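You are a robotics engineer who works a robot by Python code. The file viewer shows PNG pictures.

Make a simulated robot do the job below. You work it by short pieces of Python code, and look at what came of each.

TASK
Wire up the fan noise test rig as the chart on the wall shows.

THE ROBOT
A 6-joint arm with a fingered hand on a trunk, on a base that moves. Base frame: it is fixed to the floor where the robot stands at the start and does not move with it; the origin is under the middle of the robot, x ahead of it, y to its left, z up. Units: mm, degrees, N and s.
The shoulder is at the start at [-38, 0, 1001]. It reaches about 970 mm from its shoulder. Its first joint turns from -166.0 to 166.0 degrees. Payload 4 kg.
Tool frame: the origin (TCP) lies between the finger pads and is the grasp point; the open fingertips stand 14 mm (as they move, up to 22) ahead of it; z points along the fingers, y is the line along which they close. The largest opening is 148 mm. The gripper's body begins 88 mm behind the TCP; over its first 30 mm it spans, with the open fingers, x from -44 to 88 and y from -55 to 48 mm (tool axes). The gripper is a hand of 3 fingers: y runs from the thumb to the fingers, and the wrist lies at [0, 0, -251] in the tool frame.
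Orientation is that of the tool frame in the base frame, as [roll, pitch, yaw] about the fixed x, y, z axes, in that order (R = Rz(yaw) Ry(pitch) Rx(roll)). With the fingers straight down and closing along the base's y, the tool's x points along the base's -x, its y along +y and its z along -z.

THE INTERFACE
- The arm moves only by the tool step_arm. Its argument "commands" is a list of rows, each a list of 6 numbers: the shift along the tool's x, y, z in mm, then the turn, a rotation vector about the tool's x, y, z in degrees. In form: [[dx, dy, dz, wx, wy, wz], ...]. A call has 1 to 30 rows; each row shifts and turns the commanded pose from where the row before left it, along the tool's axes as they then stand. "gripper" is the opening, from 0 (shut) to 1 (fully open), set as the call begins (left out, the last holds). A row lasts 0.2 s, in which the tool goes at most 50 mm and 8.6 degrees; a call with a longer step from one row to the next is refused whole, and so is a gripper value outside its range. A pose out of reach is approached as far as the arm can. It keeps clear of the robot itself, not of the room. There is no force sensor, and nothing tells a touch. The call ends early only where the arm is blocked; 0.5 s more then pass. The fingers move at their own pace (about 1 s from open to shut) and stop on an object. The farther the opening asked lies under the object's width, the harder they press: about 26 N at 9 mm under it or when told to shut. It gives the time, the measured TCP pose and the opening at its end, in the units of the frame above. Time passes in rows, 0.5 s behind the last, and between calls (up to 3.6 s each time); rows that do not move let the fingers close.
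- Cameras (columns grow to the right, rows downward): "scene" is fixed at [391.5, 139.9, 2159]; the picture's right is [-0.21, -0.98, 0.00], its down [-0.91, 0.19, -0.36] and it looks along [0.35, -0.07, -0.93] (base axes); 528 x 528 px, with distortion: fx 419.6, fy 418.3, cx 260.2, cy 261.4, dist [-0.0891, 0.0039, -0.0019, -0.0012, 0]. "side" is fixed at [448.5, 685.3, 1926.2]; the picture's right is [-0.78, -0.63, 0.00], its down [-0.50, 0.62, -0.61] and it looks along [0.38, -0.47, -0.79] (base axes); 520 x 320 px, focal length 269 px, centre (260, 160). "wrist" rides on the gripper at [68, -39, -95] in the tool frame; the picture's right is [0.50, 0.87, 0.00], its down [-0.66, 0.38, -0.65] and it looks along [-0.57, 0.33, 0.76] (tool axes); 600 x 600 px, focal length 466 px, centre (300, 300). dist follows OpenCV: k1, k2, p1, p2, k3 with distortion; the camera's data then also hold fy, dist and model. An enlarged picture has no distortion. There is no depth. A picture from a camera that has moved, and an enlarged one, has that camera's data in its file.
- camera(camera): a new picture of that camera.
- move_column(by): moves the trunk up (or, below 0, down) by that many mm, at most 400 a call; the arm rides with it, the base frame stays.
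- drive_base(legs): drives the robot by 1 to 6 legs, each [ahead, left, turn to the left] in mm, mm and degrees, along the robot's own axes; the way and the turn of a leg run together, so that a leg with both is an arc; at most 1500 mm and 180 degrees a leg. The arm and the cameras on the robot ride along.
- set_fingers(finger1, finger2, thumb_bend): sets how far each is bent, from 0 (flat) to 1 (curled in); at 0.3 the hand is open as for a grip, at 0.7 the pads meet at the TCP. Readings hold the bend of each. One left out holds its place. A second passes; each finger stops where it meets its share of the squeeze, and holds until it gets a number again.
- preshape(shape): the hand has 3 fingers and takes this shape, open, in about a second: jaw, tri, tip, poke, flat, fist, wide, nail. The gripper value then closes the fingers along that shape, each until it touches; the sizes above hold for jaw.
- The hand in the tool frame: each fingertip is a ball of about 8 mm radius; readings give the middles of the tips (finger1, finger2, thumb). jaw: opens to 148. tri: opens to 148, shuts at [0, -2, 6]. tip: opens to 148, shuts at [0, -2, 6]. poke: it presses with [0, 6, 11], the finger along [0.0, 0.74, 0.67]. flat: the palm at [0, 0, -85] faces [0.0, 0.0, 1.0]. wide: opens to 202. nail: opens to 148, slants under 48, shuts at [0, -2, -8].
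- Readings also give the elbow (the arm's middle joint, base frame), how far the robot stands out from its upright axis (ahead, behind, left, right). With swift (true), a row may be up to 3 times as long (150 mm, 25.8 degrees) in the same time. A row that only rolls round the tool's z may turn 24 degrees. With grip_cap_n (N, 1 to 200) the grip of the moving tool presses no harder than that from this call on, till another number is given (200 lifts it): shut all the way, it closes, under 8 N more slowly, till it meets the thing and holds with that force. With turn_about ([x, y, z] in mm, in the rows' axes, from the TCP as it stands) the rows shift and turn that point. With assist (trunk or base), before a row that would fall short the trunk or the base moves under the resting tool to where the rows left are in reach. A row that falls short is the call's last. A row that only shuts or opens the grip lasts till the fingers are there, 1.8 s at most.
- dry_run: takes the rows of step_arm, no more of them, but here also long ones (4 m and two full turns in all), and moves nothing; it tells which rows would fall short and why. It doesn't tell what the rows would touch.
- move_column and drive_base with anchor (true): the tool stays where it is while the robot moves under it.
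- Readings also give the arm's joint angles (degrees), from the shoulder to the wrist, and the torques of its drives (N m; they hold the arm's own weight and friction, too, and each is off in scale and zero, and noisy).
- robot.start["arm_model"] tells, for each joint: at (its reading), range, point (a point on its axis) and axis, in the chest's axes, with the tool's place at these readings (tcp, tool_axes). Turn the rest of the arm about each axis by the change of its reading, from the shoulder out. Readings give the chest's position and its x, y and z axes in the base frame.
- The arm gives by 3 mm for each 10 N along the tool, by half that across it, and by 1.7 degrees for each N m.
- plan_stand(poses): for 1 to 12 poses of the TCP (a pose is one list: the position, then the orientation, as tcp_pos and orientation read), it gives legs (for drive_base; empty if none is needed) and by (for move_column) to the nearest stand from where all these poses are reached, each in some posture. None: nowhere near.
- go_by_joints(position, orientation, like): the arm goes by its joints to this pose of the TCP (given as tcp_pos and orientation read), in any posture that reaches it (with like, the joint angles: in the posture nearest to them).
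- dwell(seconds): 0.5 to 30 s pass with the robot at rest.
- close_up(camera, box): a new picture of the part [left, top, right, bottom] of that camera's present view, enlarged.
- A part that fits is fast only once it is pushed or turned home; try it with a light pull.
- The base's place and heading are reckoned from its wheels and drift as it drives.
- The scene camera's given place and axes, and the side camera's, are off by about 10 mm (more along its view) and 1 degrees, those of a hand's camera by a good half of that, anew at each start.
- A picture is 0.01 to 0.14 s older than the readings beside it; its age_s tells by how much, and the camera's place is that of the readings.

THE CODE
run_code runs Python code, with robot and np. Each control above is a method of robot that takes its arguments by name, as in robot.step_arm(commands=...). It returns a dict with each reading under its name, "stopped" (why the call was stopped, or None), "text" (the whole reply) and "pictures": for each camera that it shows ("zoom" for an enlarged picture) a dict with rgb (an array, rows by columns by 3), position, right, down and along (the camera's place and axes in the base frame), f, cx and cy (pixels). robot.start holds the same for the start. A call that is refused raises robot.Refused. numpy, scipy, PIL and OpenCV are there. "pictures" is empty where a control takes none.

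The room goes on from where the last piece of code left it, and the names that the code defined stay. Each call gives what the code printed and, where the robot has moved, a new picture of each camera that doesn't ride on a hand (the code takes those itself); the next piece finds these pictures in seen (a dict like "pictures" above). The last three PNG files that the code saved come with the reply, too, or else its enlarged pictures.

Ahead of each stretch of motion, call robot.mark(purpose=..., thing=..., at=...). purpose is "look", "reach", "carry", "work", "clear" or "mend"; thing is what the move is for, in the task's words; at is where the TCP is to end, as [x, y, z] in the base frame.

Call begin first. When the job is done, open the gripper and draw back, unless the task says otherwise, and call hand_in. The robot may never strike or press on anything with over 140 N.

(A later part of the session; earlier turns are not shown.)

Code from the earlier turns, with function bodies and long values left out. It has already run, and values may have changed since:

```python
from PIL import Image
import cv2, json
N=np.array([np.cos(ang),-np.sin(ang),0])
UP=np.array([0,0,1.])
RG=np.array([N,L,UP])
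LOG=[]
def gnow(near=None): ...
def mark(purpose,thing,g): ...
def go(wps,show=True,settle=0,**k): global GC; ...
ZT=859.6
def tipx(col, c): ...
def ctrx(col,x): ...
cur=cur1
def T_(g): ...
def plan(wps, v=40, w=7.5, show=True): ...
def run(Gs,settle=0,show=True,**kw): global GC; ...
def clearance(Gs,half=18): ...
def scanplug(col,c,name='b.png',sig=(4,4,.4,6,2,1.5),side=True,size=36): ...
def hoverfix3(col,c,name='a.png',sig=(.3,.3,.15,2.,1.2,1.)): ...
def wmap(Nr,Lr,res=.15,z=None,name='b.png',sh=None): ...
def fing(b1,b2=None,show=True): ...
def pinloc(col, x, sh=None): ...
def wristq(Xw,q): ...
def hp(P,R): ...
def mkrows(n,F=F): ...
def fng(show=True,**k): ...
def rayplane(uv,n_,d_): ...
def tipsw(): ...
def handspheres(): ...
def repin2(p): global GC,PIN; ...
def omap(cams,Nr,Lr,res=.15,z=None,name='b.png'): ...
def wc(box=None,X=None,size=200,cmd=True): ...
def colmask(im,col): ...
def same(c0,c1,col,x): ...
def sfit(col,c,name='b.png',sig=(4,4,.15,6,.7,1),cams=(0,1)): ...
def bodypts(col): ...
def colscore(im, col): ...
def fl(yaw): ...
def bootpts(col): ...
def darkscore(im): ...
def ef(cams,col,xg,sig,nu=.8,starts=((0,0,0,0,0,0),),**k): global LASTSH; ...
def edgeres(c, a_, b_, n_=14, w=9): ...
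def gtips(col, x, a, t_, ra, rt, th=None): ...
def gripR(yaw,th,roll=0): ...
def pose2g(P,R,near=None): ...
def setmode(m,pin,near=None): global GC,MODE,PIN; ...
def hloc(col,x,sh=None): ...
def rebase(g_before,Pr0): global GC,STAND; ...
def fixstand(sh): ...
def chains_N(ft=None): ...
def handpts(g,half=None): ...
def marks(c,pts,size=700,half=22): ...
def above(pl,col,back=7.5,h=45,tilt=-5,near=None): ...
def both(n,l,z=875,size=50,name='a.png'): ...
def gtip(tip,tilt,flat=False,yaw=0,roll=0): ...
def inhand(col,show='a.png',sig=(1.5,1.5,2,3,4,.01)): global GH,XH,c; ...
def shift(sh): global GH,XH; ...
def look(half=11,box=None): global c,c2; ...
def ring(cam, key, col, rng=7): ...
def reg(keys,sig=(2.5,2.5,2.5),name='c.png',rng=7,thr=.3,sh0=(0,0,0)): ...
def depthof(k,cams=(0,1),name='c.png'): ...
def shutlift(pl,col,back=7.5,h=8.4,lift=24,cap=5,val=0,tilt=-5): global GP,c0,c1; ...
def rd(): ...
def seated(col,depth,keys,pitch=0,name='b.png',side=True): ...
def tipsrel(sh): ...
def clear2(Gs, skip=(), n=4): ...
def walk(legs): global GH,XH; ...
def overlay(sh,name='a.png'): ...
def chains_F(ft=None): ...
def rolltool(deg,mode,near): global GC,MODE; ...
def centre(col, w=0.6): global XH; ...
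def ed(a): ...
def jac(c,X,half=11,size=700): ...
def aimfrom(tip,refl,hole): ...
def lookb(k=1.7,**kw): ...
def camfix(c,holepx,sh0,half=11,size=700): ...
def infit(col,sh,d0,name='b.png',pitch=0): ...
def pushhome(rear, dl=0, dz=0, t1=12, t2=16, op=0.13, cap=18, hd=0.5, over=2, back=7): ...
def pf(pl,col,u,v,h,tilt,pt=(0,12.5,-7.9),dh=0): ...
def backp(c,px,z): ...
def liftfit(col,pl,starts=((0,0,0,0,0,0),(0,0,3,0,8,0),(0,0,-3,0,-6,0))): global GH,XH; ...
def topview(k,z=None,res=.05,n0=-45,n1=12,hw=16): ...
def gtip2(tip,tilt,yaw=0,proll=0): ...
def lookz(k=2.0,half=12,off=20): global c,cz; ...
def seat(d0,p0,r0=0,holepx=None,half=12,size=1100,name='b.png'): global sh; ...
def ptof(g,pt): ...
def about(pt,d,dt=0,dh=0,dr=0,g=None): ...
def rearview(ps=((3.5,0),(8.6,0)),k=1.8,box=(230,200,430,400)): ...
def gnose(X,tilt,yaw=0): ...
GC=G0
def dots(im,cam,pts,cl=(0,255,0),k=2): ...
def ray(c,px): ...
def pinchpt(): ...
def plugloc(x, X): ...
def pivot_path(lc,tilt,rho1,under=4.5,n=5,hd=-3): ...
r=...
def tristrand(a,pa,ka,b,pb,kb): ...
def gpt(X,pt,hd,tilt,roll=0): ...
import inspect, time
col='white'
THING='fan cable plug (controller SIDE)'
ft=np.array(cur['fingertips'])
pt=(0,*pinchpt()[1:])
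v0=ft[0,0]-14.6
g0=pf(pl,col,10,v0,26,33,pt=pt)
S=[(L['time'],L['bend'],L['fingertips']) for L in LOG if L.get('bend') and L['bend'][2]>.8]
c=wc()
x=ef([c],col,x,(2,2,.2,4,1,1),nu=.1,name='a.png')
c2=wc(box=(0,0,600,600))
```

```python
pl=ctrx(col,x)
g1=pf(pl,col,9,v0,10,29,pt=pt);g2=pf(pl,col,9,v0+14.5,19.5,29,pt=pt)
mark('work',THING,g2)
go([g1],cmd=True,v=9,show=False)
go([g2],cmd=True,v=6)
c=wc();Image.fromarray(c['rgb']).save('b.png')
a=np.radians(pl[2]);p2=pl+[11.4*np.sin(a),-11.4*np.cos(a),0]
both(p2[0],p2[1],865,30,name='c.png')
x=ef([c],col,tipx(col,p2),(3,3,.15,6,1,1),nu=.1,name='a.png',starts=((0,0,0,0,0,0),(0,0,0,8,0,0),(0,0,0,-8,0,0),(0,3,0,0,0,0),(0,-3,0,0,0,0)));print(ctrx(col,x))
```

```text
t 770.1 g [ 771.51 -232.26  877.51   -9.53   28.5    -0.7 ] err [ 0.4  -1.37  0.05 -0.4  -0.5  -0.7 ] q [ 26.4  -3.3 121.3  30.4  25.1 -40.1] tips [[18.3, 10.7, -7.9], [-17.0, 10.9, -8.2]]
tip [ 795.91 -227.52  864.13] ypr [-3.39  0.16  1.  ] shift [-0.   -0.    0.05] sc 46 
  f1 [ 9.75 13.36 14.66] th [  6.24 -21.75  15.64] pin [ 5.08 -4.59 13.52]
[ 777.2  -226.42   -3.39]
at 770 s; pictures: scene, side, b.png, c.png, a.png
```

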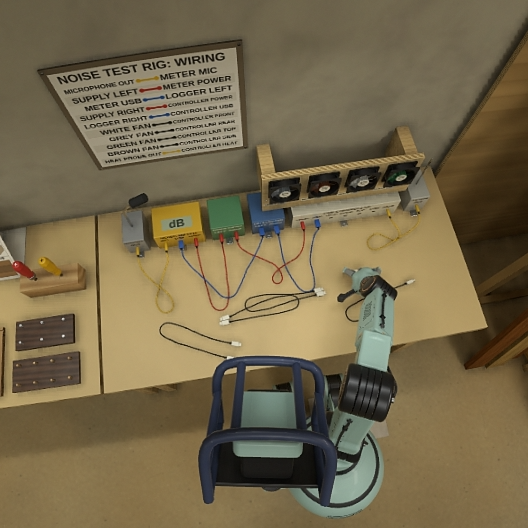

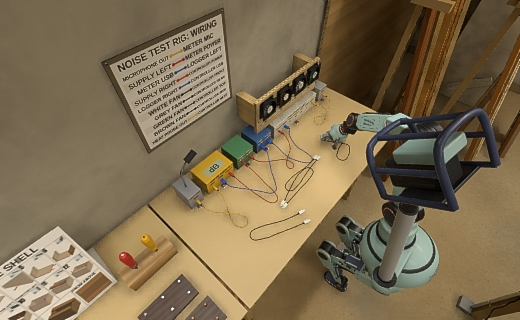

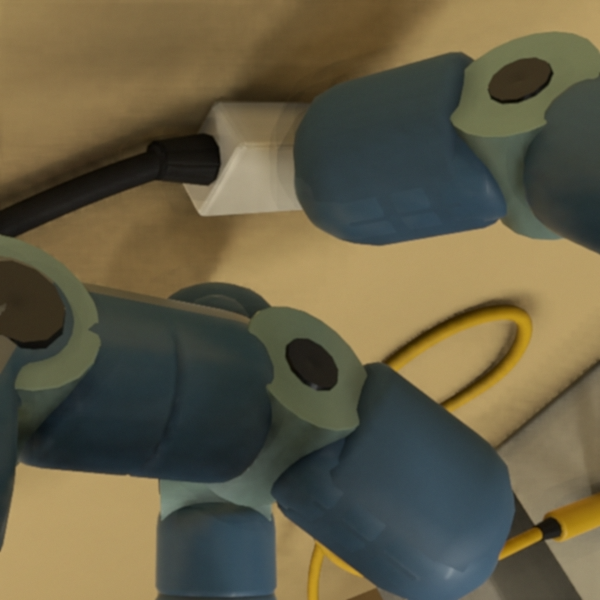

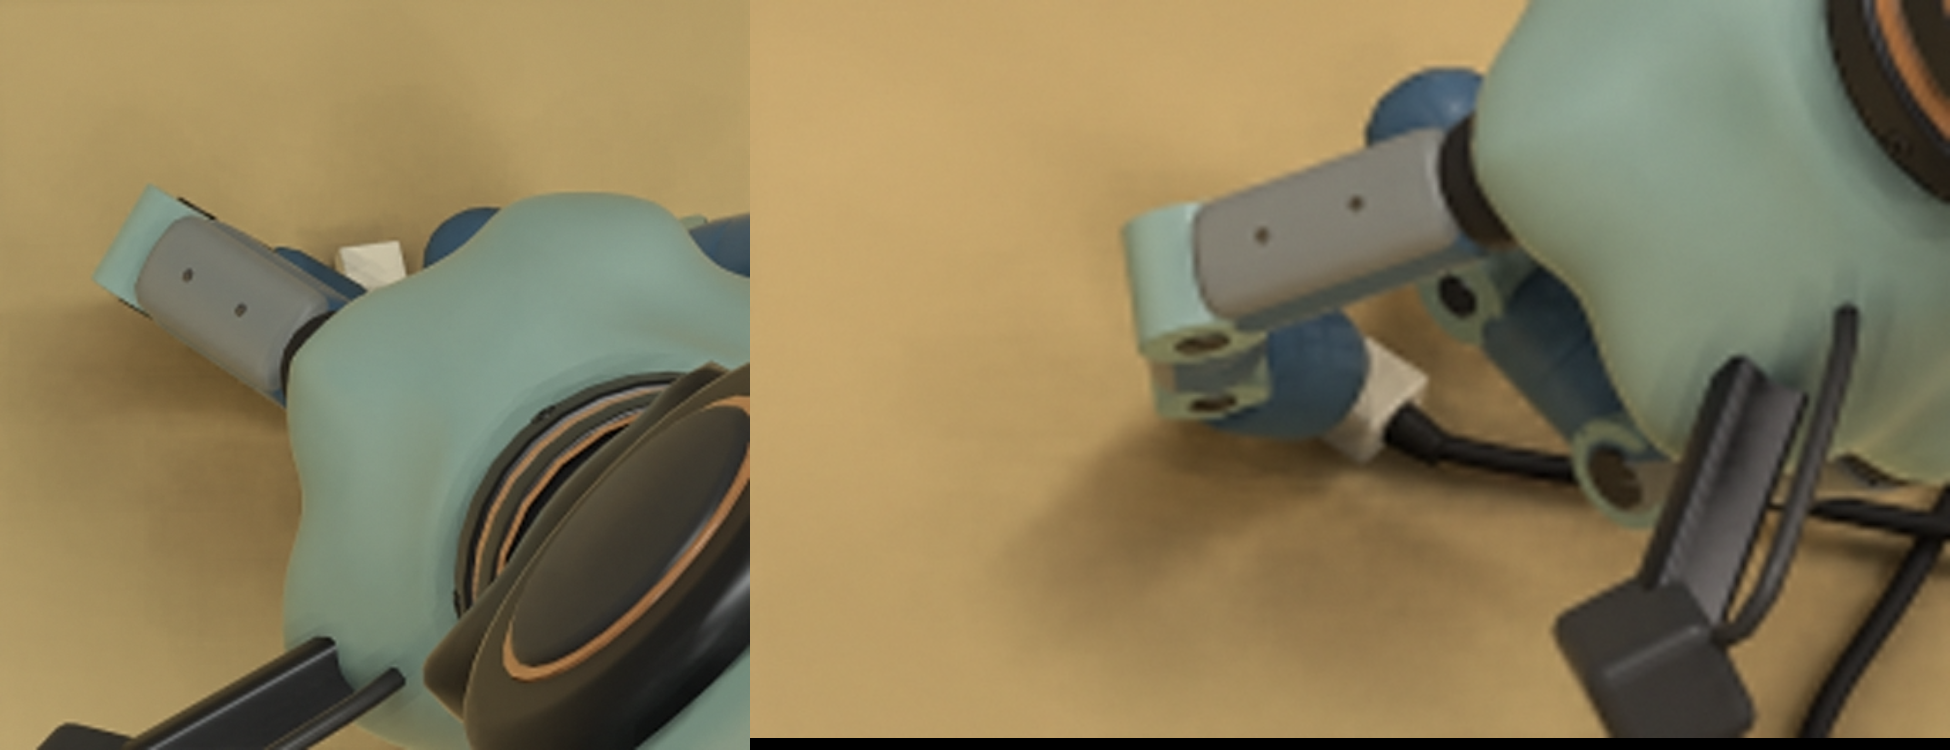

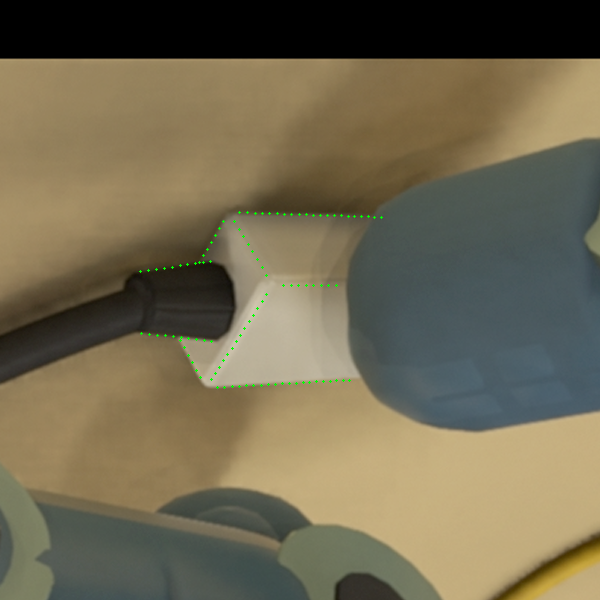

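```python
for L in LOG:
    if L.get('bend') and (54<L['time']<68 or 518<L['time']<536 or 735<L['time']<765): print(L['time'],L['bend'],L['fingertips'],L['width'],L['text'][:60].replace('\n','|'))
print(cur['text'])
```

```text
54.6 [0.68, 0.68, 0.92] [[17.8, 10.5, -8.4], [-17.6, 11.2, -7.8], [0.7, 8.8, -21.8]] 7.6 time: 54.6|tcp_pos: [897.8, 218.7, 966.6]|orientation: [134.
55.1 [0.68, 0.68, 0.96] [[17.8, 10.5, -8.4], [-17.6, 11.2, -7.8], [0.4, 22.3, -36.1]] 19.5 time: 55.1|tcp_pos: [897.8, 218.7, 966.6]|orientation: [134.
56.8 [0.68, 0.68, 1.0] [[17.8, 10.5, -8.4], [-17.6, 11.2, -7.8], [0.1, 28.5, -39.9]] 25.1 time: 56.8|tcp_pos: [952.0, 198.9, 877.7]|orientation: [144.
57.7 [0.68, 0.68, 1.0] [[17.8, 10.5, -8.4], [-17.6, 11.2, -7.8], [0.1, 28.5, -39.9]] 25.1 time: 57.7|tcp_pos: [958.4, 203.4, 858.9]|orientation: [144.
58.4 [0.68, 0.68, 1.0] [[17.8, 10.5, -8.4], [-17.6, 11.2, -7.8], [-0.5, 26.2, -39.5]] 25.3 time: 58.4|tcp_pos: [957.3, 201.3, 858.2]|orientation: [144.
59.1 [0.68, 0.68, 1.0] [[17.8, 10.5, -8.4], [-17.6, 11.2, -7.8], [0.1, 27.5, -42.2]] 26.3 time: 59.1|tcp_pos: [957.7, 203.8, 857.3]|orientation: [144.
59.7 [0.68, 0.68, 1.0] [[17.8, 10.5, -8.4], [-17.6, 11.2, -7.8], [0.1, 27.5, -42.2]] 26.2 time: 59.7|tcp_pos: [957.6, 203.7, 857.0]|orientation: [144.
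60.5 [0.68, 0.68, 1.0] [[18.0, 12.4, -8.2], [-17.7, 11.5, -8.3], [0.5, 27.4, -39.5]] 24.1 time: 60.5|tcp_pos: [957.4, 201.4, 857.1]|orientation: [144.
61.3 [0.68, 0.68, 1.0] [[17.1, 11.8, -7.5], [-18.0, 10.7, -8.0], [0.1, 27.1, -37.5]] 24.0 time: 61.3|tcp_pos: [956.4, 201.5, 857.3]|orientation: [144.
62.6 [0.71, 0.71, 1.0] [[12.2, 6.6, -2.8], [-12.0, 6.3, -2.5], [0.0, 26.9, -42.5]] 31.4 time: 62.6|tcp_pos: [955.0, 203.0, 864.3]|orientation: [144.
63.7 [0.7, 0.7, 1.0] [[10.5, 5.1, 0.4], [-11.2, 4.6, 0.1], [0.0, 26.9, -42.5]] 34.3 time: 63.7|tcp_pos: [957.0, 201.5, 875.2]|orientation: [144.
64.4 [0.7, 0.7, 1.0] [[11.6, 5.5, 1.3], [-10.7, 3.8, 1.4], [0.0, 26.9, -42.5]] 34.5 time: 64.4|tcp_pos: [958.3, 202.3, 871.3]|orientation: [144.
65.7 [0.63, 0.62, 1.0] [[19.2, 10.7, 5.5], [-19.8, 10.7, 5.5], [-0.6, 26.7, -43.0]] 38.6 time: 65.7|tcp_pos: [958.3, 202.3, 871.3]|orientation: [144.
66.7 [0.62, 0.62, 1.0] [[20.8, 12.5, 5.1], [-19.2, 12.4, 5.9], [-0.3, 27.7, -38.9]] 36.6 time: 66.7|tcp_pos: [941.5, 197.1, 885.8]|orientation: [131.
67.5 [0.62, 0.62, 1.0] [[20.8, 12.5, 5.1], [-19.2, 12.4, 5.9], [0.2, 29.0, -38.0]] 36.6 time: 67.5|tcp_pos: [949.5, 200.0, 867.7]|orientation: [131.
519.8 [0.62, 0.62, 1.0] [[19.2, 10.9, 6.1], [-19.9, 10.7, 6.5], [-0.4, 27.5, -37.8]] 36.0 time: 519.8|tcp_pos: [765.7, -364.8, 882.0]|orientation: [14
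520.6 [0.62, 0.62, 0.99] [[18.9, 11.0, 6.4], [-19.9, 10.7, 6.5], [-0.4, 27.5, -37.8]] 36.0 time: 520.6|tcp_pos: [767.3, -367.5, 869.8]|orientation: [14
521.3 [0.62, 0.62, 1.0] [[18.6, 12.0, 6.0], [-19.6, 11.9, 5.7], [-0.4, 27.5, -37.8]] 36.0 time: 521.3|tcp_pos: [766.8, -367.0, 869.5]|orientation: [14
522.2 [0.63, 0.64, 1.0] [[16.9, 9.9, 9.8], [-15.8, 9.1, 7.5], [-0.4, 27.5, -37.8]] 37.9 time: 522.2|tcp_pos: [767.1, -367.4, 871.9]|orientation: [14
523.7 [0.64, 0.63, 1.0] [[16.8, 6.0, 9.3], [-16.7, 7.6, 9.4], [-0.4, 27.5, -37.8]] 39.6 time: 523.7|tcp_pos: [767.5, -367.4, 890.5]|orientation: [14
525.8 [0.64, 0.63, 1.0] [[16.8, 6.0, 9.3], [-16.7, 7.6, 9.4], [-0.4, 27.5, -37.8]] 39.6 time: 525.8|tcp_pos: [767.4, -367.3, 890.9]|orientation: [-1
526.7 [0.62, 0.62, 1.0] [[19.9, 10.5, 6.6], [-19.3, 11.4, 6.0], [-0.4, 27.5, -37.8]] 36.5 time: 526.7|tcp_pos: [767.4, -367.3, 891.0]|orientation: [-1
527.6 [0.62, 0.62, 1.0] [[19.9, 10.5, 6.6], [-19.3, 11.4, 6.0], [-0.4, 27.5, -37.8]] 36.5 time: 527.6|tcp_pos: [777.9, -373.4, 885.6]|orientation: [-1
529.1 [0.63, 0.63, 0.99] [[20.5, 10.0, 5.2], [-19.1, 9.9, 6.1], [-0.4, 27.5, -37.8]] 36.4 time: 529.1|tcp_pos: [785.3, -373.9, 879.5]|orientation: [-1
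530.0 [0.63, 0.63, 1.0] [[20.1, 7.1, 5.9], [-20.6, 9.8, 4.0], [-0.4, 27.5, -37.8]] 36.9 time: 530.0|tcp_pos: [789.1, -374.9, 878.6]|orientation: [-1
531.3 [0.65, 0.65, 1.0] [[15.5, 10.9, 4.1], [-14.7, 8.0, 6.1], [-0.4, 27.5, -37.8]] 33.2 time: 531.3|tcp_pos: [790.5, -375.3, 879.2]|orientation: [-1
533.2 [0.66, 0.67, 1.0] [[13.5, 7.2, 5.9], [-10.6, 8.0, 6.2], [-0.4, 27.5, -37.8]] 35.6 time: 533.2|tcp_pos: [789.2, -374.7, 900.9]|orientation: [-1
534.0 [0.62, 0.62, 0.51] [[25.9, 14.2, -6.8], [-25.2, 15.6, -7.8], [0.2, -29.0, -8.6]] 46.8 time: 534.0|tcp_pos: [789.9, -375.9, 930.9]|orientation: [-1
735.4 [0.71, 0.71, 0.57] [[14.2, 7.8, -7.0], [-13.3, 6.4, -7.2], [-0.5, -24.2, -4.8]] 18.1 time: 735.4|tcp_pos: [683.2, -525.4, 1408.9]|orientation: [1
740.4 [0.71, 0.71, 0.57] [[14.2, 7.8, -7.0], [-13.3, 6.4, -7.2], [-0.5, -24.2, -4.8]] 18.1 time: 740.4|tcp_pos: [939.6, -397.0, 992.2]|orientation: [14
742.0 [0.71, 0.71, 0.57] [[14.2, 7.8, -7.0], [-13.3, 6.4, -7.2], [-0.5, -24.2, -4.8]] 18.1 time: 742.0|tcp_pos: [969.1, -413.0, 1004.4]|orientation: [1
744.5 [0.73, 0.73, 0.53] [[10.2, 6.4, -8.6], [-10.6, 6.9, -8.9], [0.1, -28.9, -5.2]] 21.9 time: 744.5|tcp_pos: [962.2, -412.7, 1028.8]|orientation: [1
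745.8 [0.73, 0.73, 0.51] [[10.2, 6.4, -8.6], [-10.6, 6.9, -8.9], [-0.2, -31.4, -4.7]] 25.1 time: 745.8|tcp_pos: [917.1, -409.2, 1025.0]|orientation: [1
747.1 [0.69, 0.7, 0.51] [[14.1, 7.4, -2.6], [-12.9, 7.5, -3.7], [-0.2, -31.4, -4.7]] 27.3 time: 747.1|tcp_pos: [917.1, -409.1, 1025.2]|orientation: [1
750.5 [0.67, 0.67, 0.55] [[19.8, 11.8, -8.1], [-19.3, 10.3, -8.3], [0.5, -23.5, -7.8]] 28.9 time: 750.5|tcp_pos: [826.1, -443.3, 876.7]|orientation: [17
751.5 [0.67, 0.67, 0.55] [[19.8, 11.8, -8.1], [-19.3, 10.3, -8.3], [0.5, -23.5, -7.8]] 28.9 time: 751.5|tcp_pos: [827.0, -442.3, 861.8]|orientation: [17
753.1 [0.73, 0.73, 0.64] [[7.6, 5.1, -6.0], [-8.9, 5.0, -5.9], [0.2, -9.8, -6.2]] 0.0 time: 753.1|tcp_pos: [827.1, -442.4, 862.2]|orientation: [17
756.0 [0.74, 0.74, 0.64] [[6.7, 4.3, -8.0], [-6.8, 4.2, -7.4], [0.2, -7.7, -7.4]] 0.0 time: 756.0|tcp_pos: [862.2, -393.4, 1031.1]|orientation: [1
761.1 [0.74, 0.74, 0.64] [[6.7, 4.3, -8.0], [-6.8, 4.2, -7.4], [0.2, -7.7, -7.4]] 0.0 time: 761.1|tcp_pos: [657.5, -288.1, 869.8]|orientation: [17
762.2 [0.68, 0.68, 0.56] [[18.3, 10.7, -7.9], [-17.0, 10.9, -8.2], [0.1, -20.5, -7.9]] 24.5 time: 762.2|tcp_pos: [659.3, -289.1, 865.0]|orientation: [17
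764.5 [0.69, 0.68, 0.57] [[18.3, 10.7, -7.9], [-17.0, 10.9, -8.2], [-0.2, -20.3, -8.7]] 25.1 time: 764.5|tcp_pos: [711.4, -257.3, 912.6]|orientation: [16
time: 770.1
tcp_pos: [766.5, -270.3, 866.9]
orientation: [151.5, 0.7, 77.4]
width: 26.2
shape: fingers
bend: [0.69, 0.68, 1.0]
fingertips: [[18.3, 10.7, -7.9], [-17.0, 10.9, -8.2], [-0.2, 27.2, -40.8]]
joint angles: [26.4, -3.3, 0.0, 121.3, 30.4, 25.1, -40.1]
joint torques: [2.22, -12.15, 0.38, -6.67, 0.05, -0.52, 0.15]
elbow: [406.4, -85.9, 1279.5]
joints allow a turn about the tool's z of: [210.0, -130.0]
trunk travel left (down, up): [-70.0, 246.0]
robot x, y, heading: [331.5, -76.4, -3.0]
stands out: [474.0, 316.0, 348.0, 260.0]
chest position: [278.1, -69.9, 923.3]
chest axes: [[0.972, -0.0545, -0.2285], [0.0559, 0.9984, 0.0], [0.2281, -0.0128, 0.9735]]
at 770 s; pictures: none, as the robot has not moved
```

```python
pl=ctrx(col,x);xo=(ft[0,0]+ft[1,0])/2
gP=pf(pl,col,8.3,0,9.4,35,pt=(xo,*pt[1:]))
mark('reach',THING,gP)
gm=gP.copy();gm[2]=GC[2]-1.5
go([gm*.8+GC*.2,gP],cmd=True,v=6,grip_cap_n=10);print(rd())
c=wc();x=ef([c],col,tipx(col,pl),(1.5,1.5,.6,3,.5,.5),nu=.1,name='a.png');print(ctrx(col,x),x[2]-ZT)
both(pl[0],pl[1],865,24,name='c.png');print(cur['fingertips'])
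```

```text
Traceback (most recent call last):
  File "code432", line 2, in gpt
    g=np.array([0,0,0,hd,tilt,roll],float);P,R=g2pose(g);g[:3]=X-RG@(P+R@np.array(pt,float));return g
                                               ~~~~~~^^^
  File "code33", line 9, in g2pose
    R=gripR(g[3],g[4],g[5] if len(g)>5 else 0);return W(*g[:3])-R@PIN,R
  File "code231", line 3, in gripR
    def gripR(yaw,th,roll=0): return gripR_B(yaw,th,roll)@RM[MODE]
                                     ~~~~~~~^^^^^^^^^^^^^
  File "code191", line 4, in gripR
    f=np.cos(np.radians(yaw))*N+np.sin(np.radians(yaw))*L;s=np.cross(UP,f);t=np.radians(th)
                                ~~~~~~~~~~~~~~~~~~~~~~~^~
TypeError: unsupported operand type(s) for *: 'float' and 'dict'
at 770 s; pictures: none, as the robot has not moved
```

```python
L=RG[1].copy();print(N,L,UP,RG)
import types
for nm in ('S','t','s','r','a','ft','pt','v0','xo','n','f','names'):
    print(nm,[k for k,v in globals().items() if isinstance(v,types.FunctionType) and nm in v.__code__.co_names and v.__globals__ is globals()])
print(gnow(0),GC)
```

```text
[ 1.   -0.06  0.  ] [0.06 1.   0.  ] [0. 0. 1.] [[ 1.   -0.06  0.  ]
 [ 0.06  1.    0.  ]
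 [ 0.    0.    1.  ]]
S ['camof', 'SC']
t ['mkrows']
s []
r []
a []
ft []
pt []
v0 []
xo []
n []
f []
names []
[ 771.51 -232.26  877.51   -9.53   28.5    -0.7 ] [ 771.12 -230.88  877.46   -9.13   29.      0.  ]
at 770 s; pictures: none, as the robot has not moved
```

```python
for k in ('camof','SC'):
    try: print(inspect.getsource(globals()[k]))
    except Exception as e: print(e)
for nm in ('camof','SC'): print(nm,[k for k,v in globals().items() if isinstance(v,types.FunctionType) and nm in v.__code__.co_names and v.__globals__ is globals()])
print(np.cross(UP,N)-L)
```

```text
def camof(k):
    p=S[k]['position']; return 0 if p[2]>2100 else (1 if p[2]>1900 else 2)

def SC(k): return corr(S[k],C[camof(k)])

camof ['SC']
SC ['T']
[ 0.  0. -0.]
at 770 s; pictures: none, as the robot has not moved
```

```python
pl=ctrx(col,x);xo=(ft[0,0]+ft[1,0])/2
gP=pf(pl,col,8.3,0,9.4,35,pt=(xo,*pt[1:]))
mark('reach',THING,gP)
gm=gP.copy();gm[2]=GC[2]-1.5
go([gm*.8+GC*.2,gP],cmd=True,v=6,grip_cap_n=10);print(rd())
c=wc();x=ef([c],col,tipx(col,pl),(1.5,1.5,.6,3,.5,.5),nu=.1,name='a.png');print(ctrx(col,x),x[2]-ZT)
both(pl[0],pl[1],865,24,name='c.png');print(cur['fingertips'])
```

```text
t 771.2 g [ 772.89 -228.2   868.74   -3.93   34.6    -0.5 ] err [ 0.95 -1.45  1.68 -0.54 -0.4  -0.5 ] q [ 28.9  -3.1 126.2  58.4  21.9 -73.6] tips [[18.3, 10.7, -7.9], [-17.0, 10.9, -8.2]]
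[1.05 0.55 1.48]
tip [ 796.73 -226.69  863.07] ypr [-2.24  0.23  0.24] shift [ 0.   -0.01  0.04] sc -17 
  f1 [ 7.9  17.22  5.8 ] th [  7.19 -18.07   6.31] pin [ 4.85 -1.03  4.14]
[ 778.   -225.95   -2.24] 3.4714920987199775
[[18.3, 10.7, -7.9], [-17.0, 10.9, -8.2], [-0.2, 27.2, -40.8]]
at 771 s; pictures: scene, side, a.png, c.png
```

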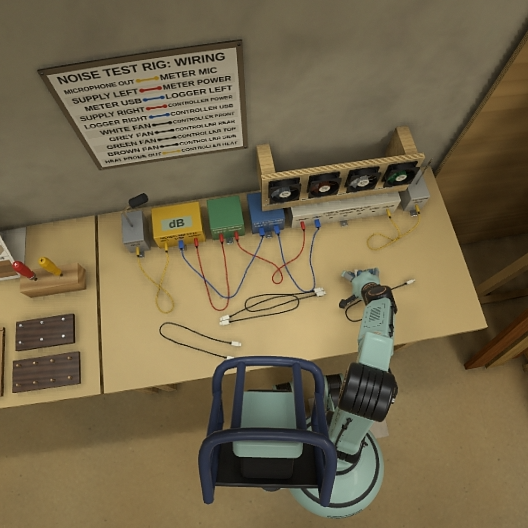

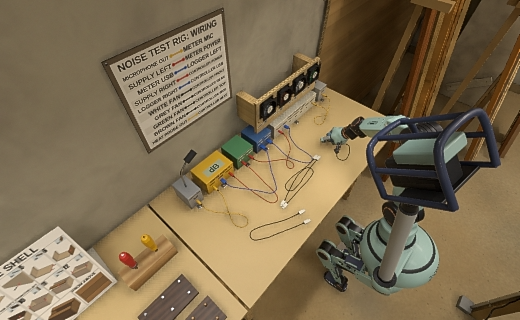

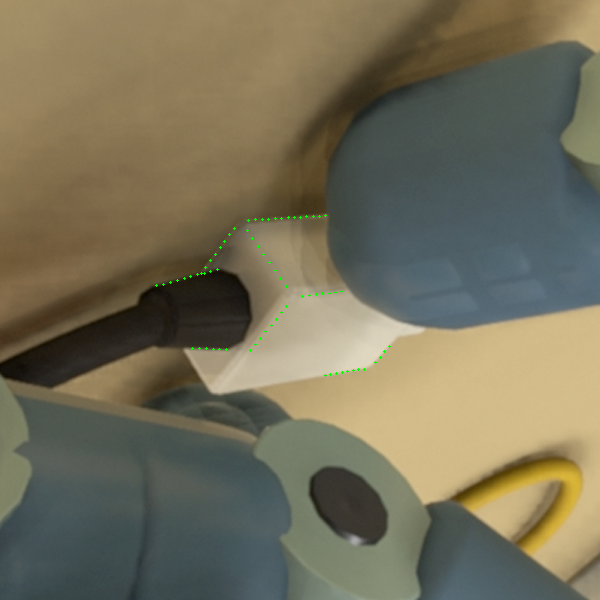

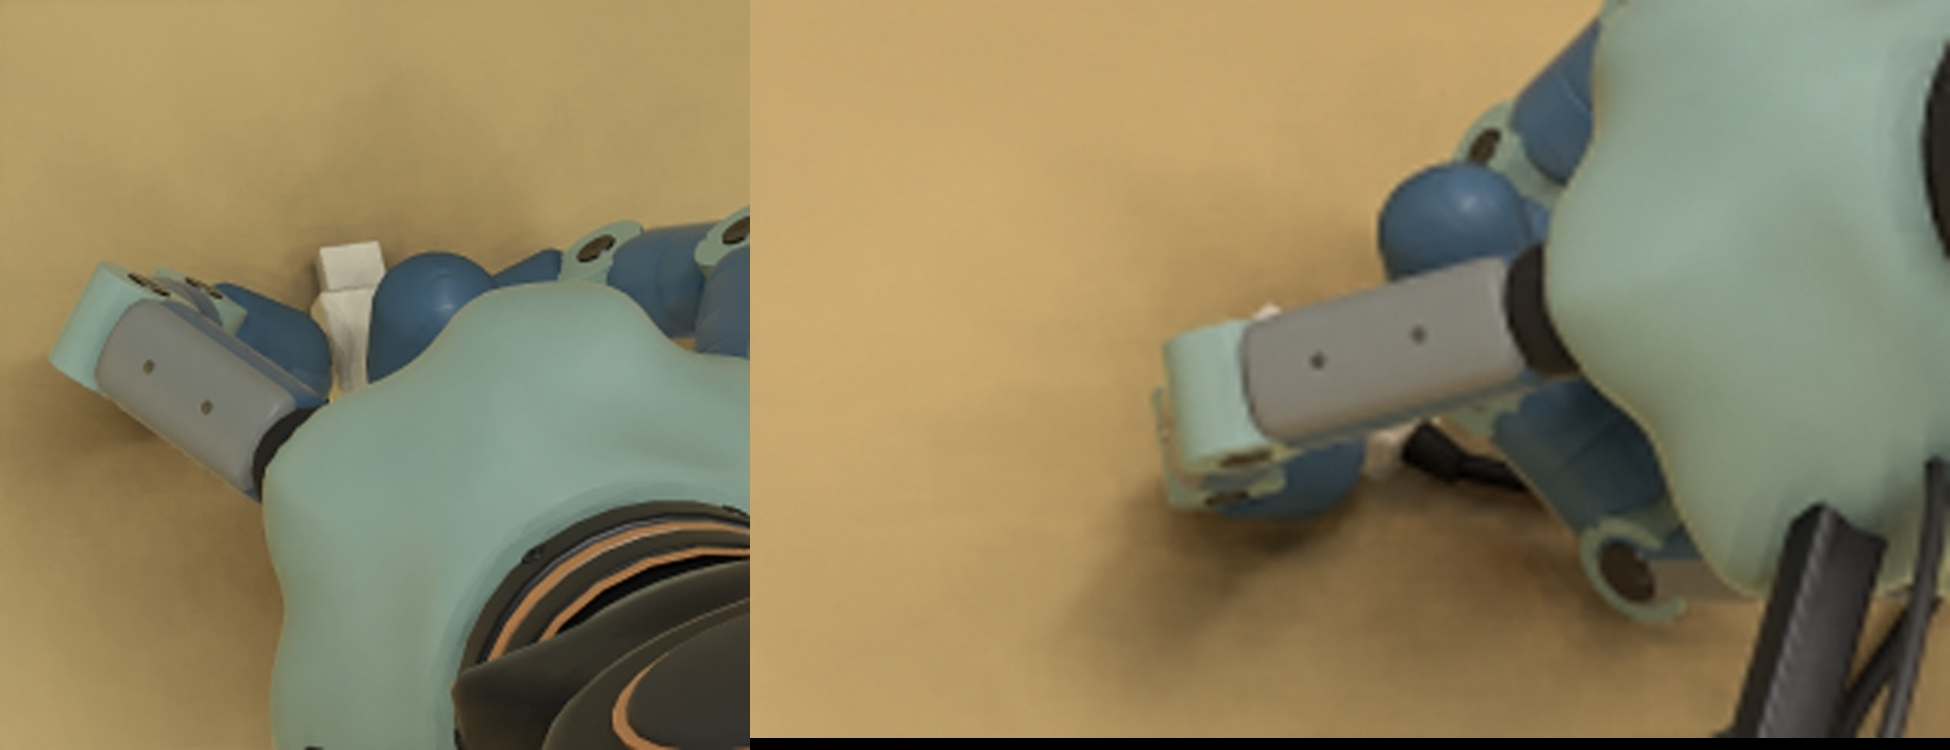

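```python
go([GC+[0.5,0.2,-1.5,0,0,0]],cmd=True,v=3);print(rd(),cur['fingertips'])
c=wc();x=ef([c],col,x,(.7,.7,.6,2,.5,.5),nu=.1,name='a.png');print(ctrx(col,x),x[2]-ZT)
```

```text
t 771.9 g [ 773.17 -227.97  868.25   -3.93   34.7    -0.6 ] err [ 0.72 -1.41  2.68 -0.54 -0.3  -0.6 ] q [ 28.8  -3.  126.3  58.6  21.8 -73.9] tips [[16.9, 11.1, -8.2], [-17.0, 10.9, -8.2]]
[0.82 0.59 2.48] [[16.9, 11.1, -8.2], [-17.0, 10.9, -8.2], [-0.4, 28.3, -40.4]]
tip [ 797.   -226.63  862.05] ypr [-1.77  0.41  0.47] shift [-0.01  0.    0.03] sc -14 
  f1 [ 8.4  16.18  5.79] th [  7.28 -17.7    5.96] pin [ 5.07 -0.65  3.72]
[ 778.26 -226.05   -1.77] 2.4546823682766217
at 772 s; pictures: scene, side, a.png
```

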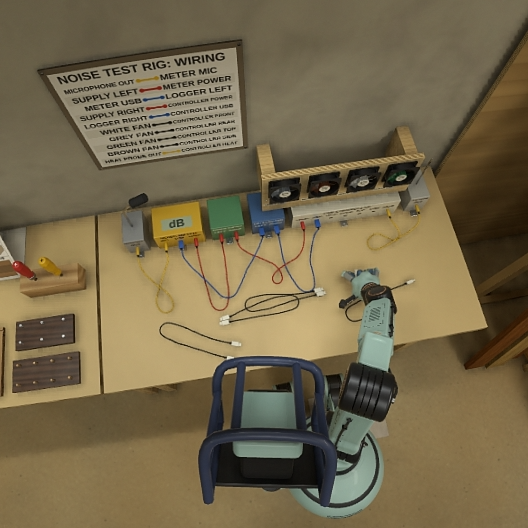

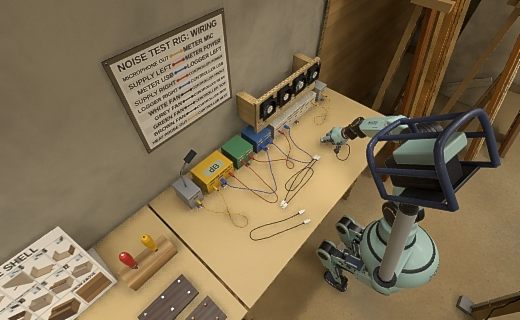

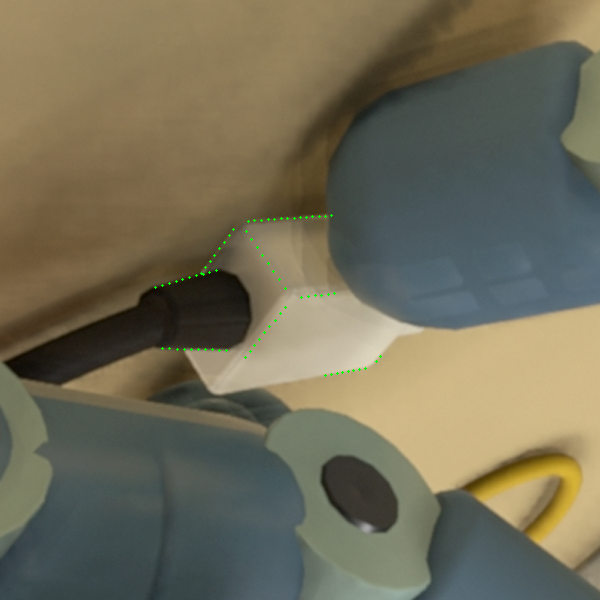

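```python
go([about(pt,np.array([0,0,.6]),dt=-3.5)],cmd=True,v=3);print(rd(),cur['fingertips'])
c=wc();x=ef([c],col,x+[0,0,1.2,0,0,0],(.7,.7,.8,2,.5,.5),nu=.1,name='a.png');print(ctrx(col,x),x[2]-ZT);print(cur['joint torques'])
```

```text
t 772.5 g [ 771.53 -228.57  868.43   -3.73   31.3    -0.4 ] err [-0.8  -2.02  2.1  -0.34 -0.2  -0.4 ] q [ 28.2  -2.5 123.8  46.6  24.1 -61.7] tips [[16.9, 11.1, -8.2], [-17.9, 12.2, -7.4]]
[-0.7  -0.02  1.9 ] [[16.9, 11.1, -8.2], [-17.9, 12.2, -7.4], [-0.5, 28.2, -41.0]]
tip [ 796.92 -227.43  862.73] ypr [-1.74  0.64  0.75] shift [0.   0.01 0.  ] sc -6 
  f1 [ 8.51 17.03  5.67] th [  8.86 -17.79   6.01] pin [5.03 0.2  3.88]
[ 778.18 -226.87   -1.74] 3.133138021537661
[2.34, -10.07, 0.44, -4.94, 0.06, 0.12, 0.11]
at 772 s; pictures: scene, side, a.png
```

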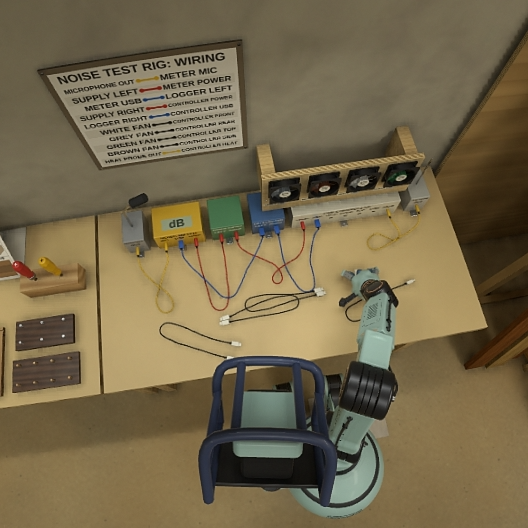

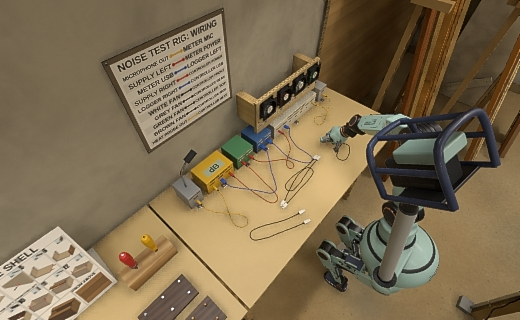

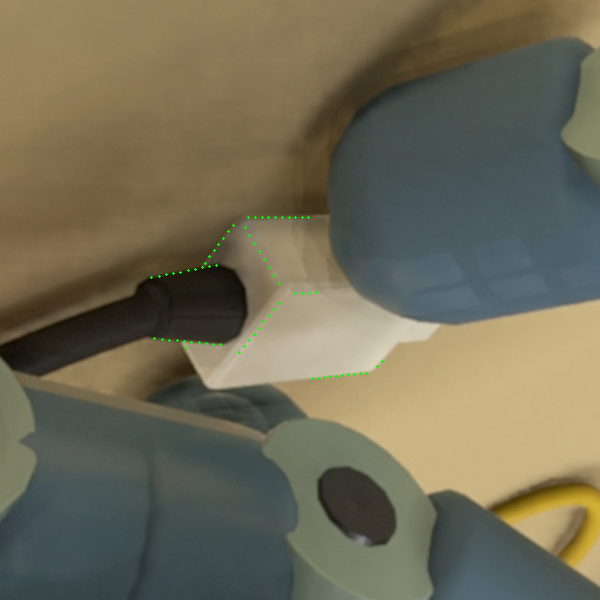

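```python
go([GC+[0,-.3,1.2,0,0,0]],cmd=True,v=3,grip_cap_n=12,show=False);print(rd())
fng(a=1,b=1)
print(rd(),cur['joint torques'])
c=wc();x=ef([c],col,x+[0,0,.8,0,0,0],(1.,1.,.8,2,1,2),nu=.1,name='a.png');print(ctrx(col,x),x[2]-ZT)
both(pl[0],pl[1],865,24,name='c.png')
```

```text
[-0.79  0.36  1.09]
t 774.1 bend [0.7, 0.69, 1.0] [[15.1, 8.6, -7.3], [-16.1, 9.6, -6.2], [-0.3, 27.5, -41.5]] w 26.9
[-0.43  0.77  3.1 ] [1.76, -9.56, 0.53, -3.93, -0.02, 0.02, 0.15]
tip [ 796.72 -227.84  862.03] ypr [-1.21 -0.09  1.18] shift [0.01 0.01 0.01] sc 8 
  f1 [ 7.08 15.63  5.13] th [  7.32 -15.6    5.36] pin [5.2  0.6  5.46]
[ 777.97 -227.45   -1.21] 2.433629738822333
at 774 s; pictures: scene, side, a.png, c.png
```

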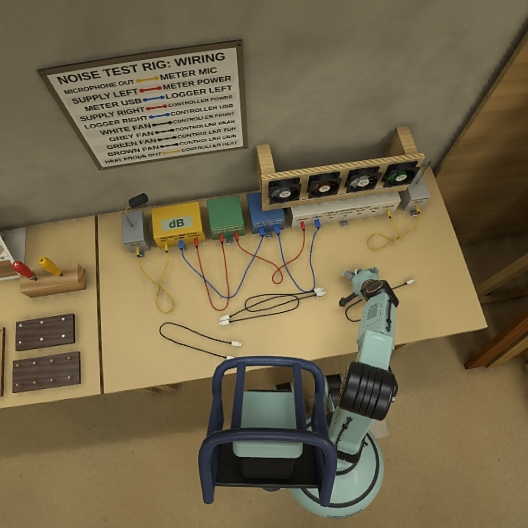

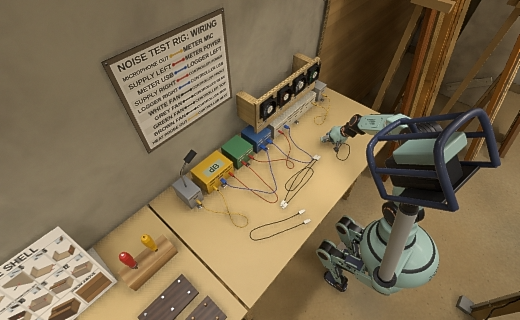

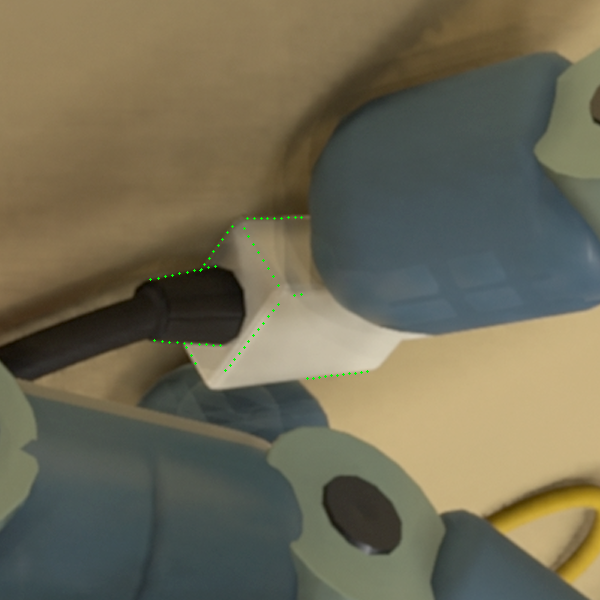

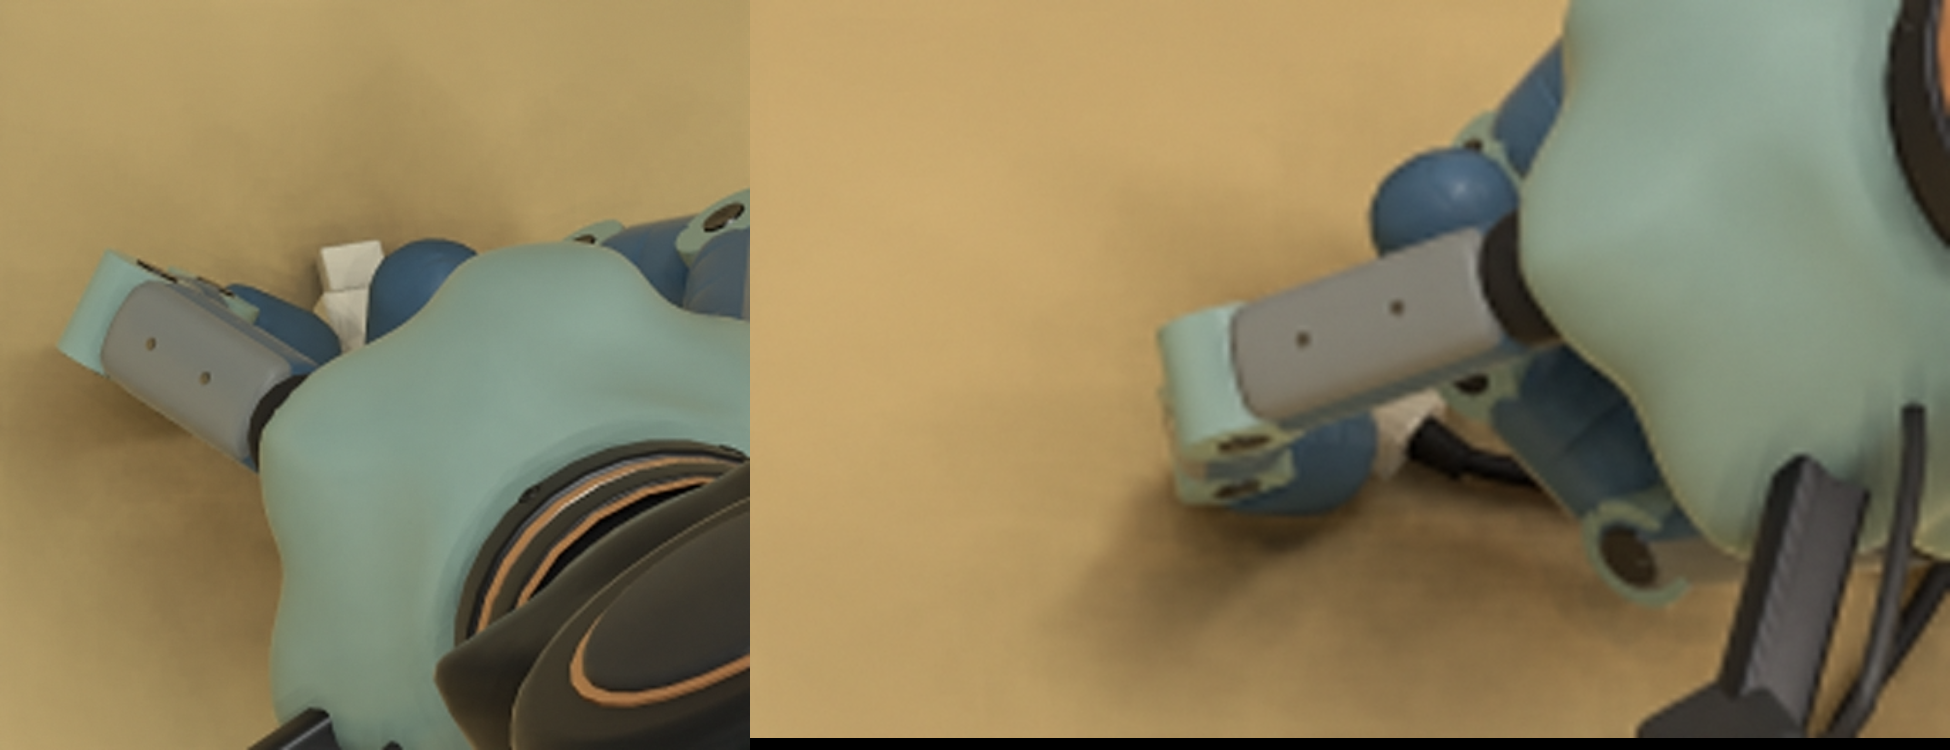

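```python
GP=GC.copy();GP[2]+=2.2
mark('carry',THING,GC+[0,0,16,0,0,0])
go([GC+[0,0,2,0,0,0],GC+[0,0,16,0,0,0]],cmd=True,v=3.5);print(rd(),cur['fingertips'])
c1=wc();Image.fromarray(c1['rgb']).save('b.png')
x=liftfit(col,ctrx(col,x),starts=((0,0,0,0,0,0),(0,0,2,0,8,0),(0,0,-2,0,-6,0)))
```

```text
t 776.0 g [ 772.82 -228.12  882.93   -3.93   31.2    -0.3 ] err [ 0.49 -1.27 -0.61 -0.54 -0.3  -0.3 ] q [ 28.5  -3.9 122.5  42.7  26.2 -57.4] tips [[15.4, 8.7, -7.5], [-18.0, 9.1, -5.9]]
[ 0.59  0.73 -0.81] [[15.4, 8.7, -7.5], [-18.0, 9.1, -5.9], [-0.3, 27.5, -41.5]]
tip [ 796.21 -227.5   864.81] ypr [-0.66  0.51  2.55] shift [0.02 0.01 0.04] sc 55 
  f1 [ 7.92 16.54 18.44] th [  7.49 -16.9   18.78] pin [ 5.9   1.23 18.94]
at 776 s; pictures: scene, side, b.png, a.png
```

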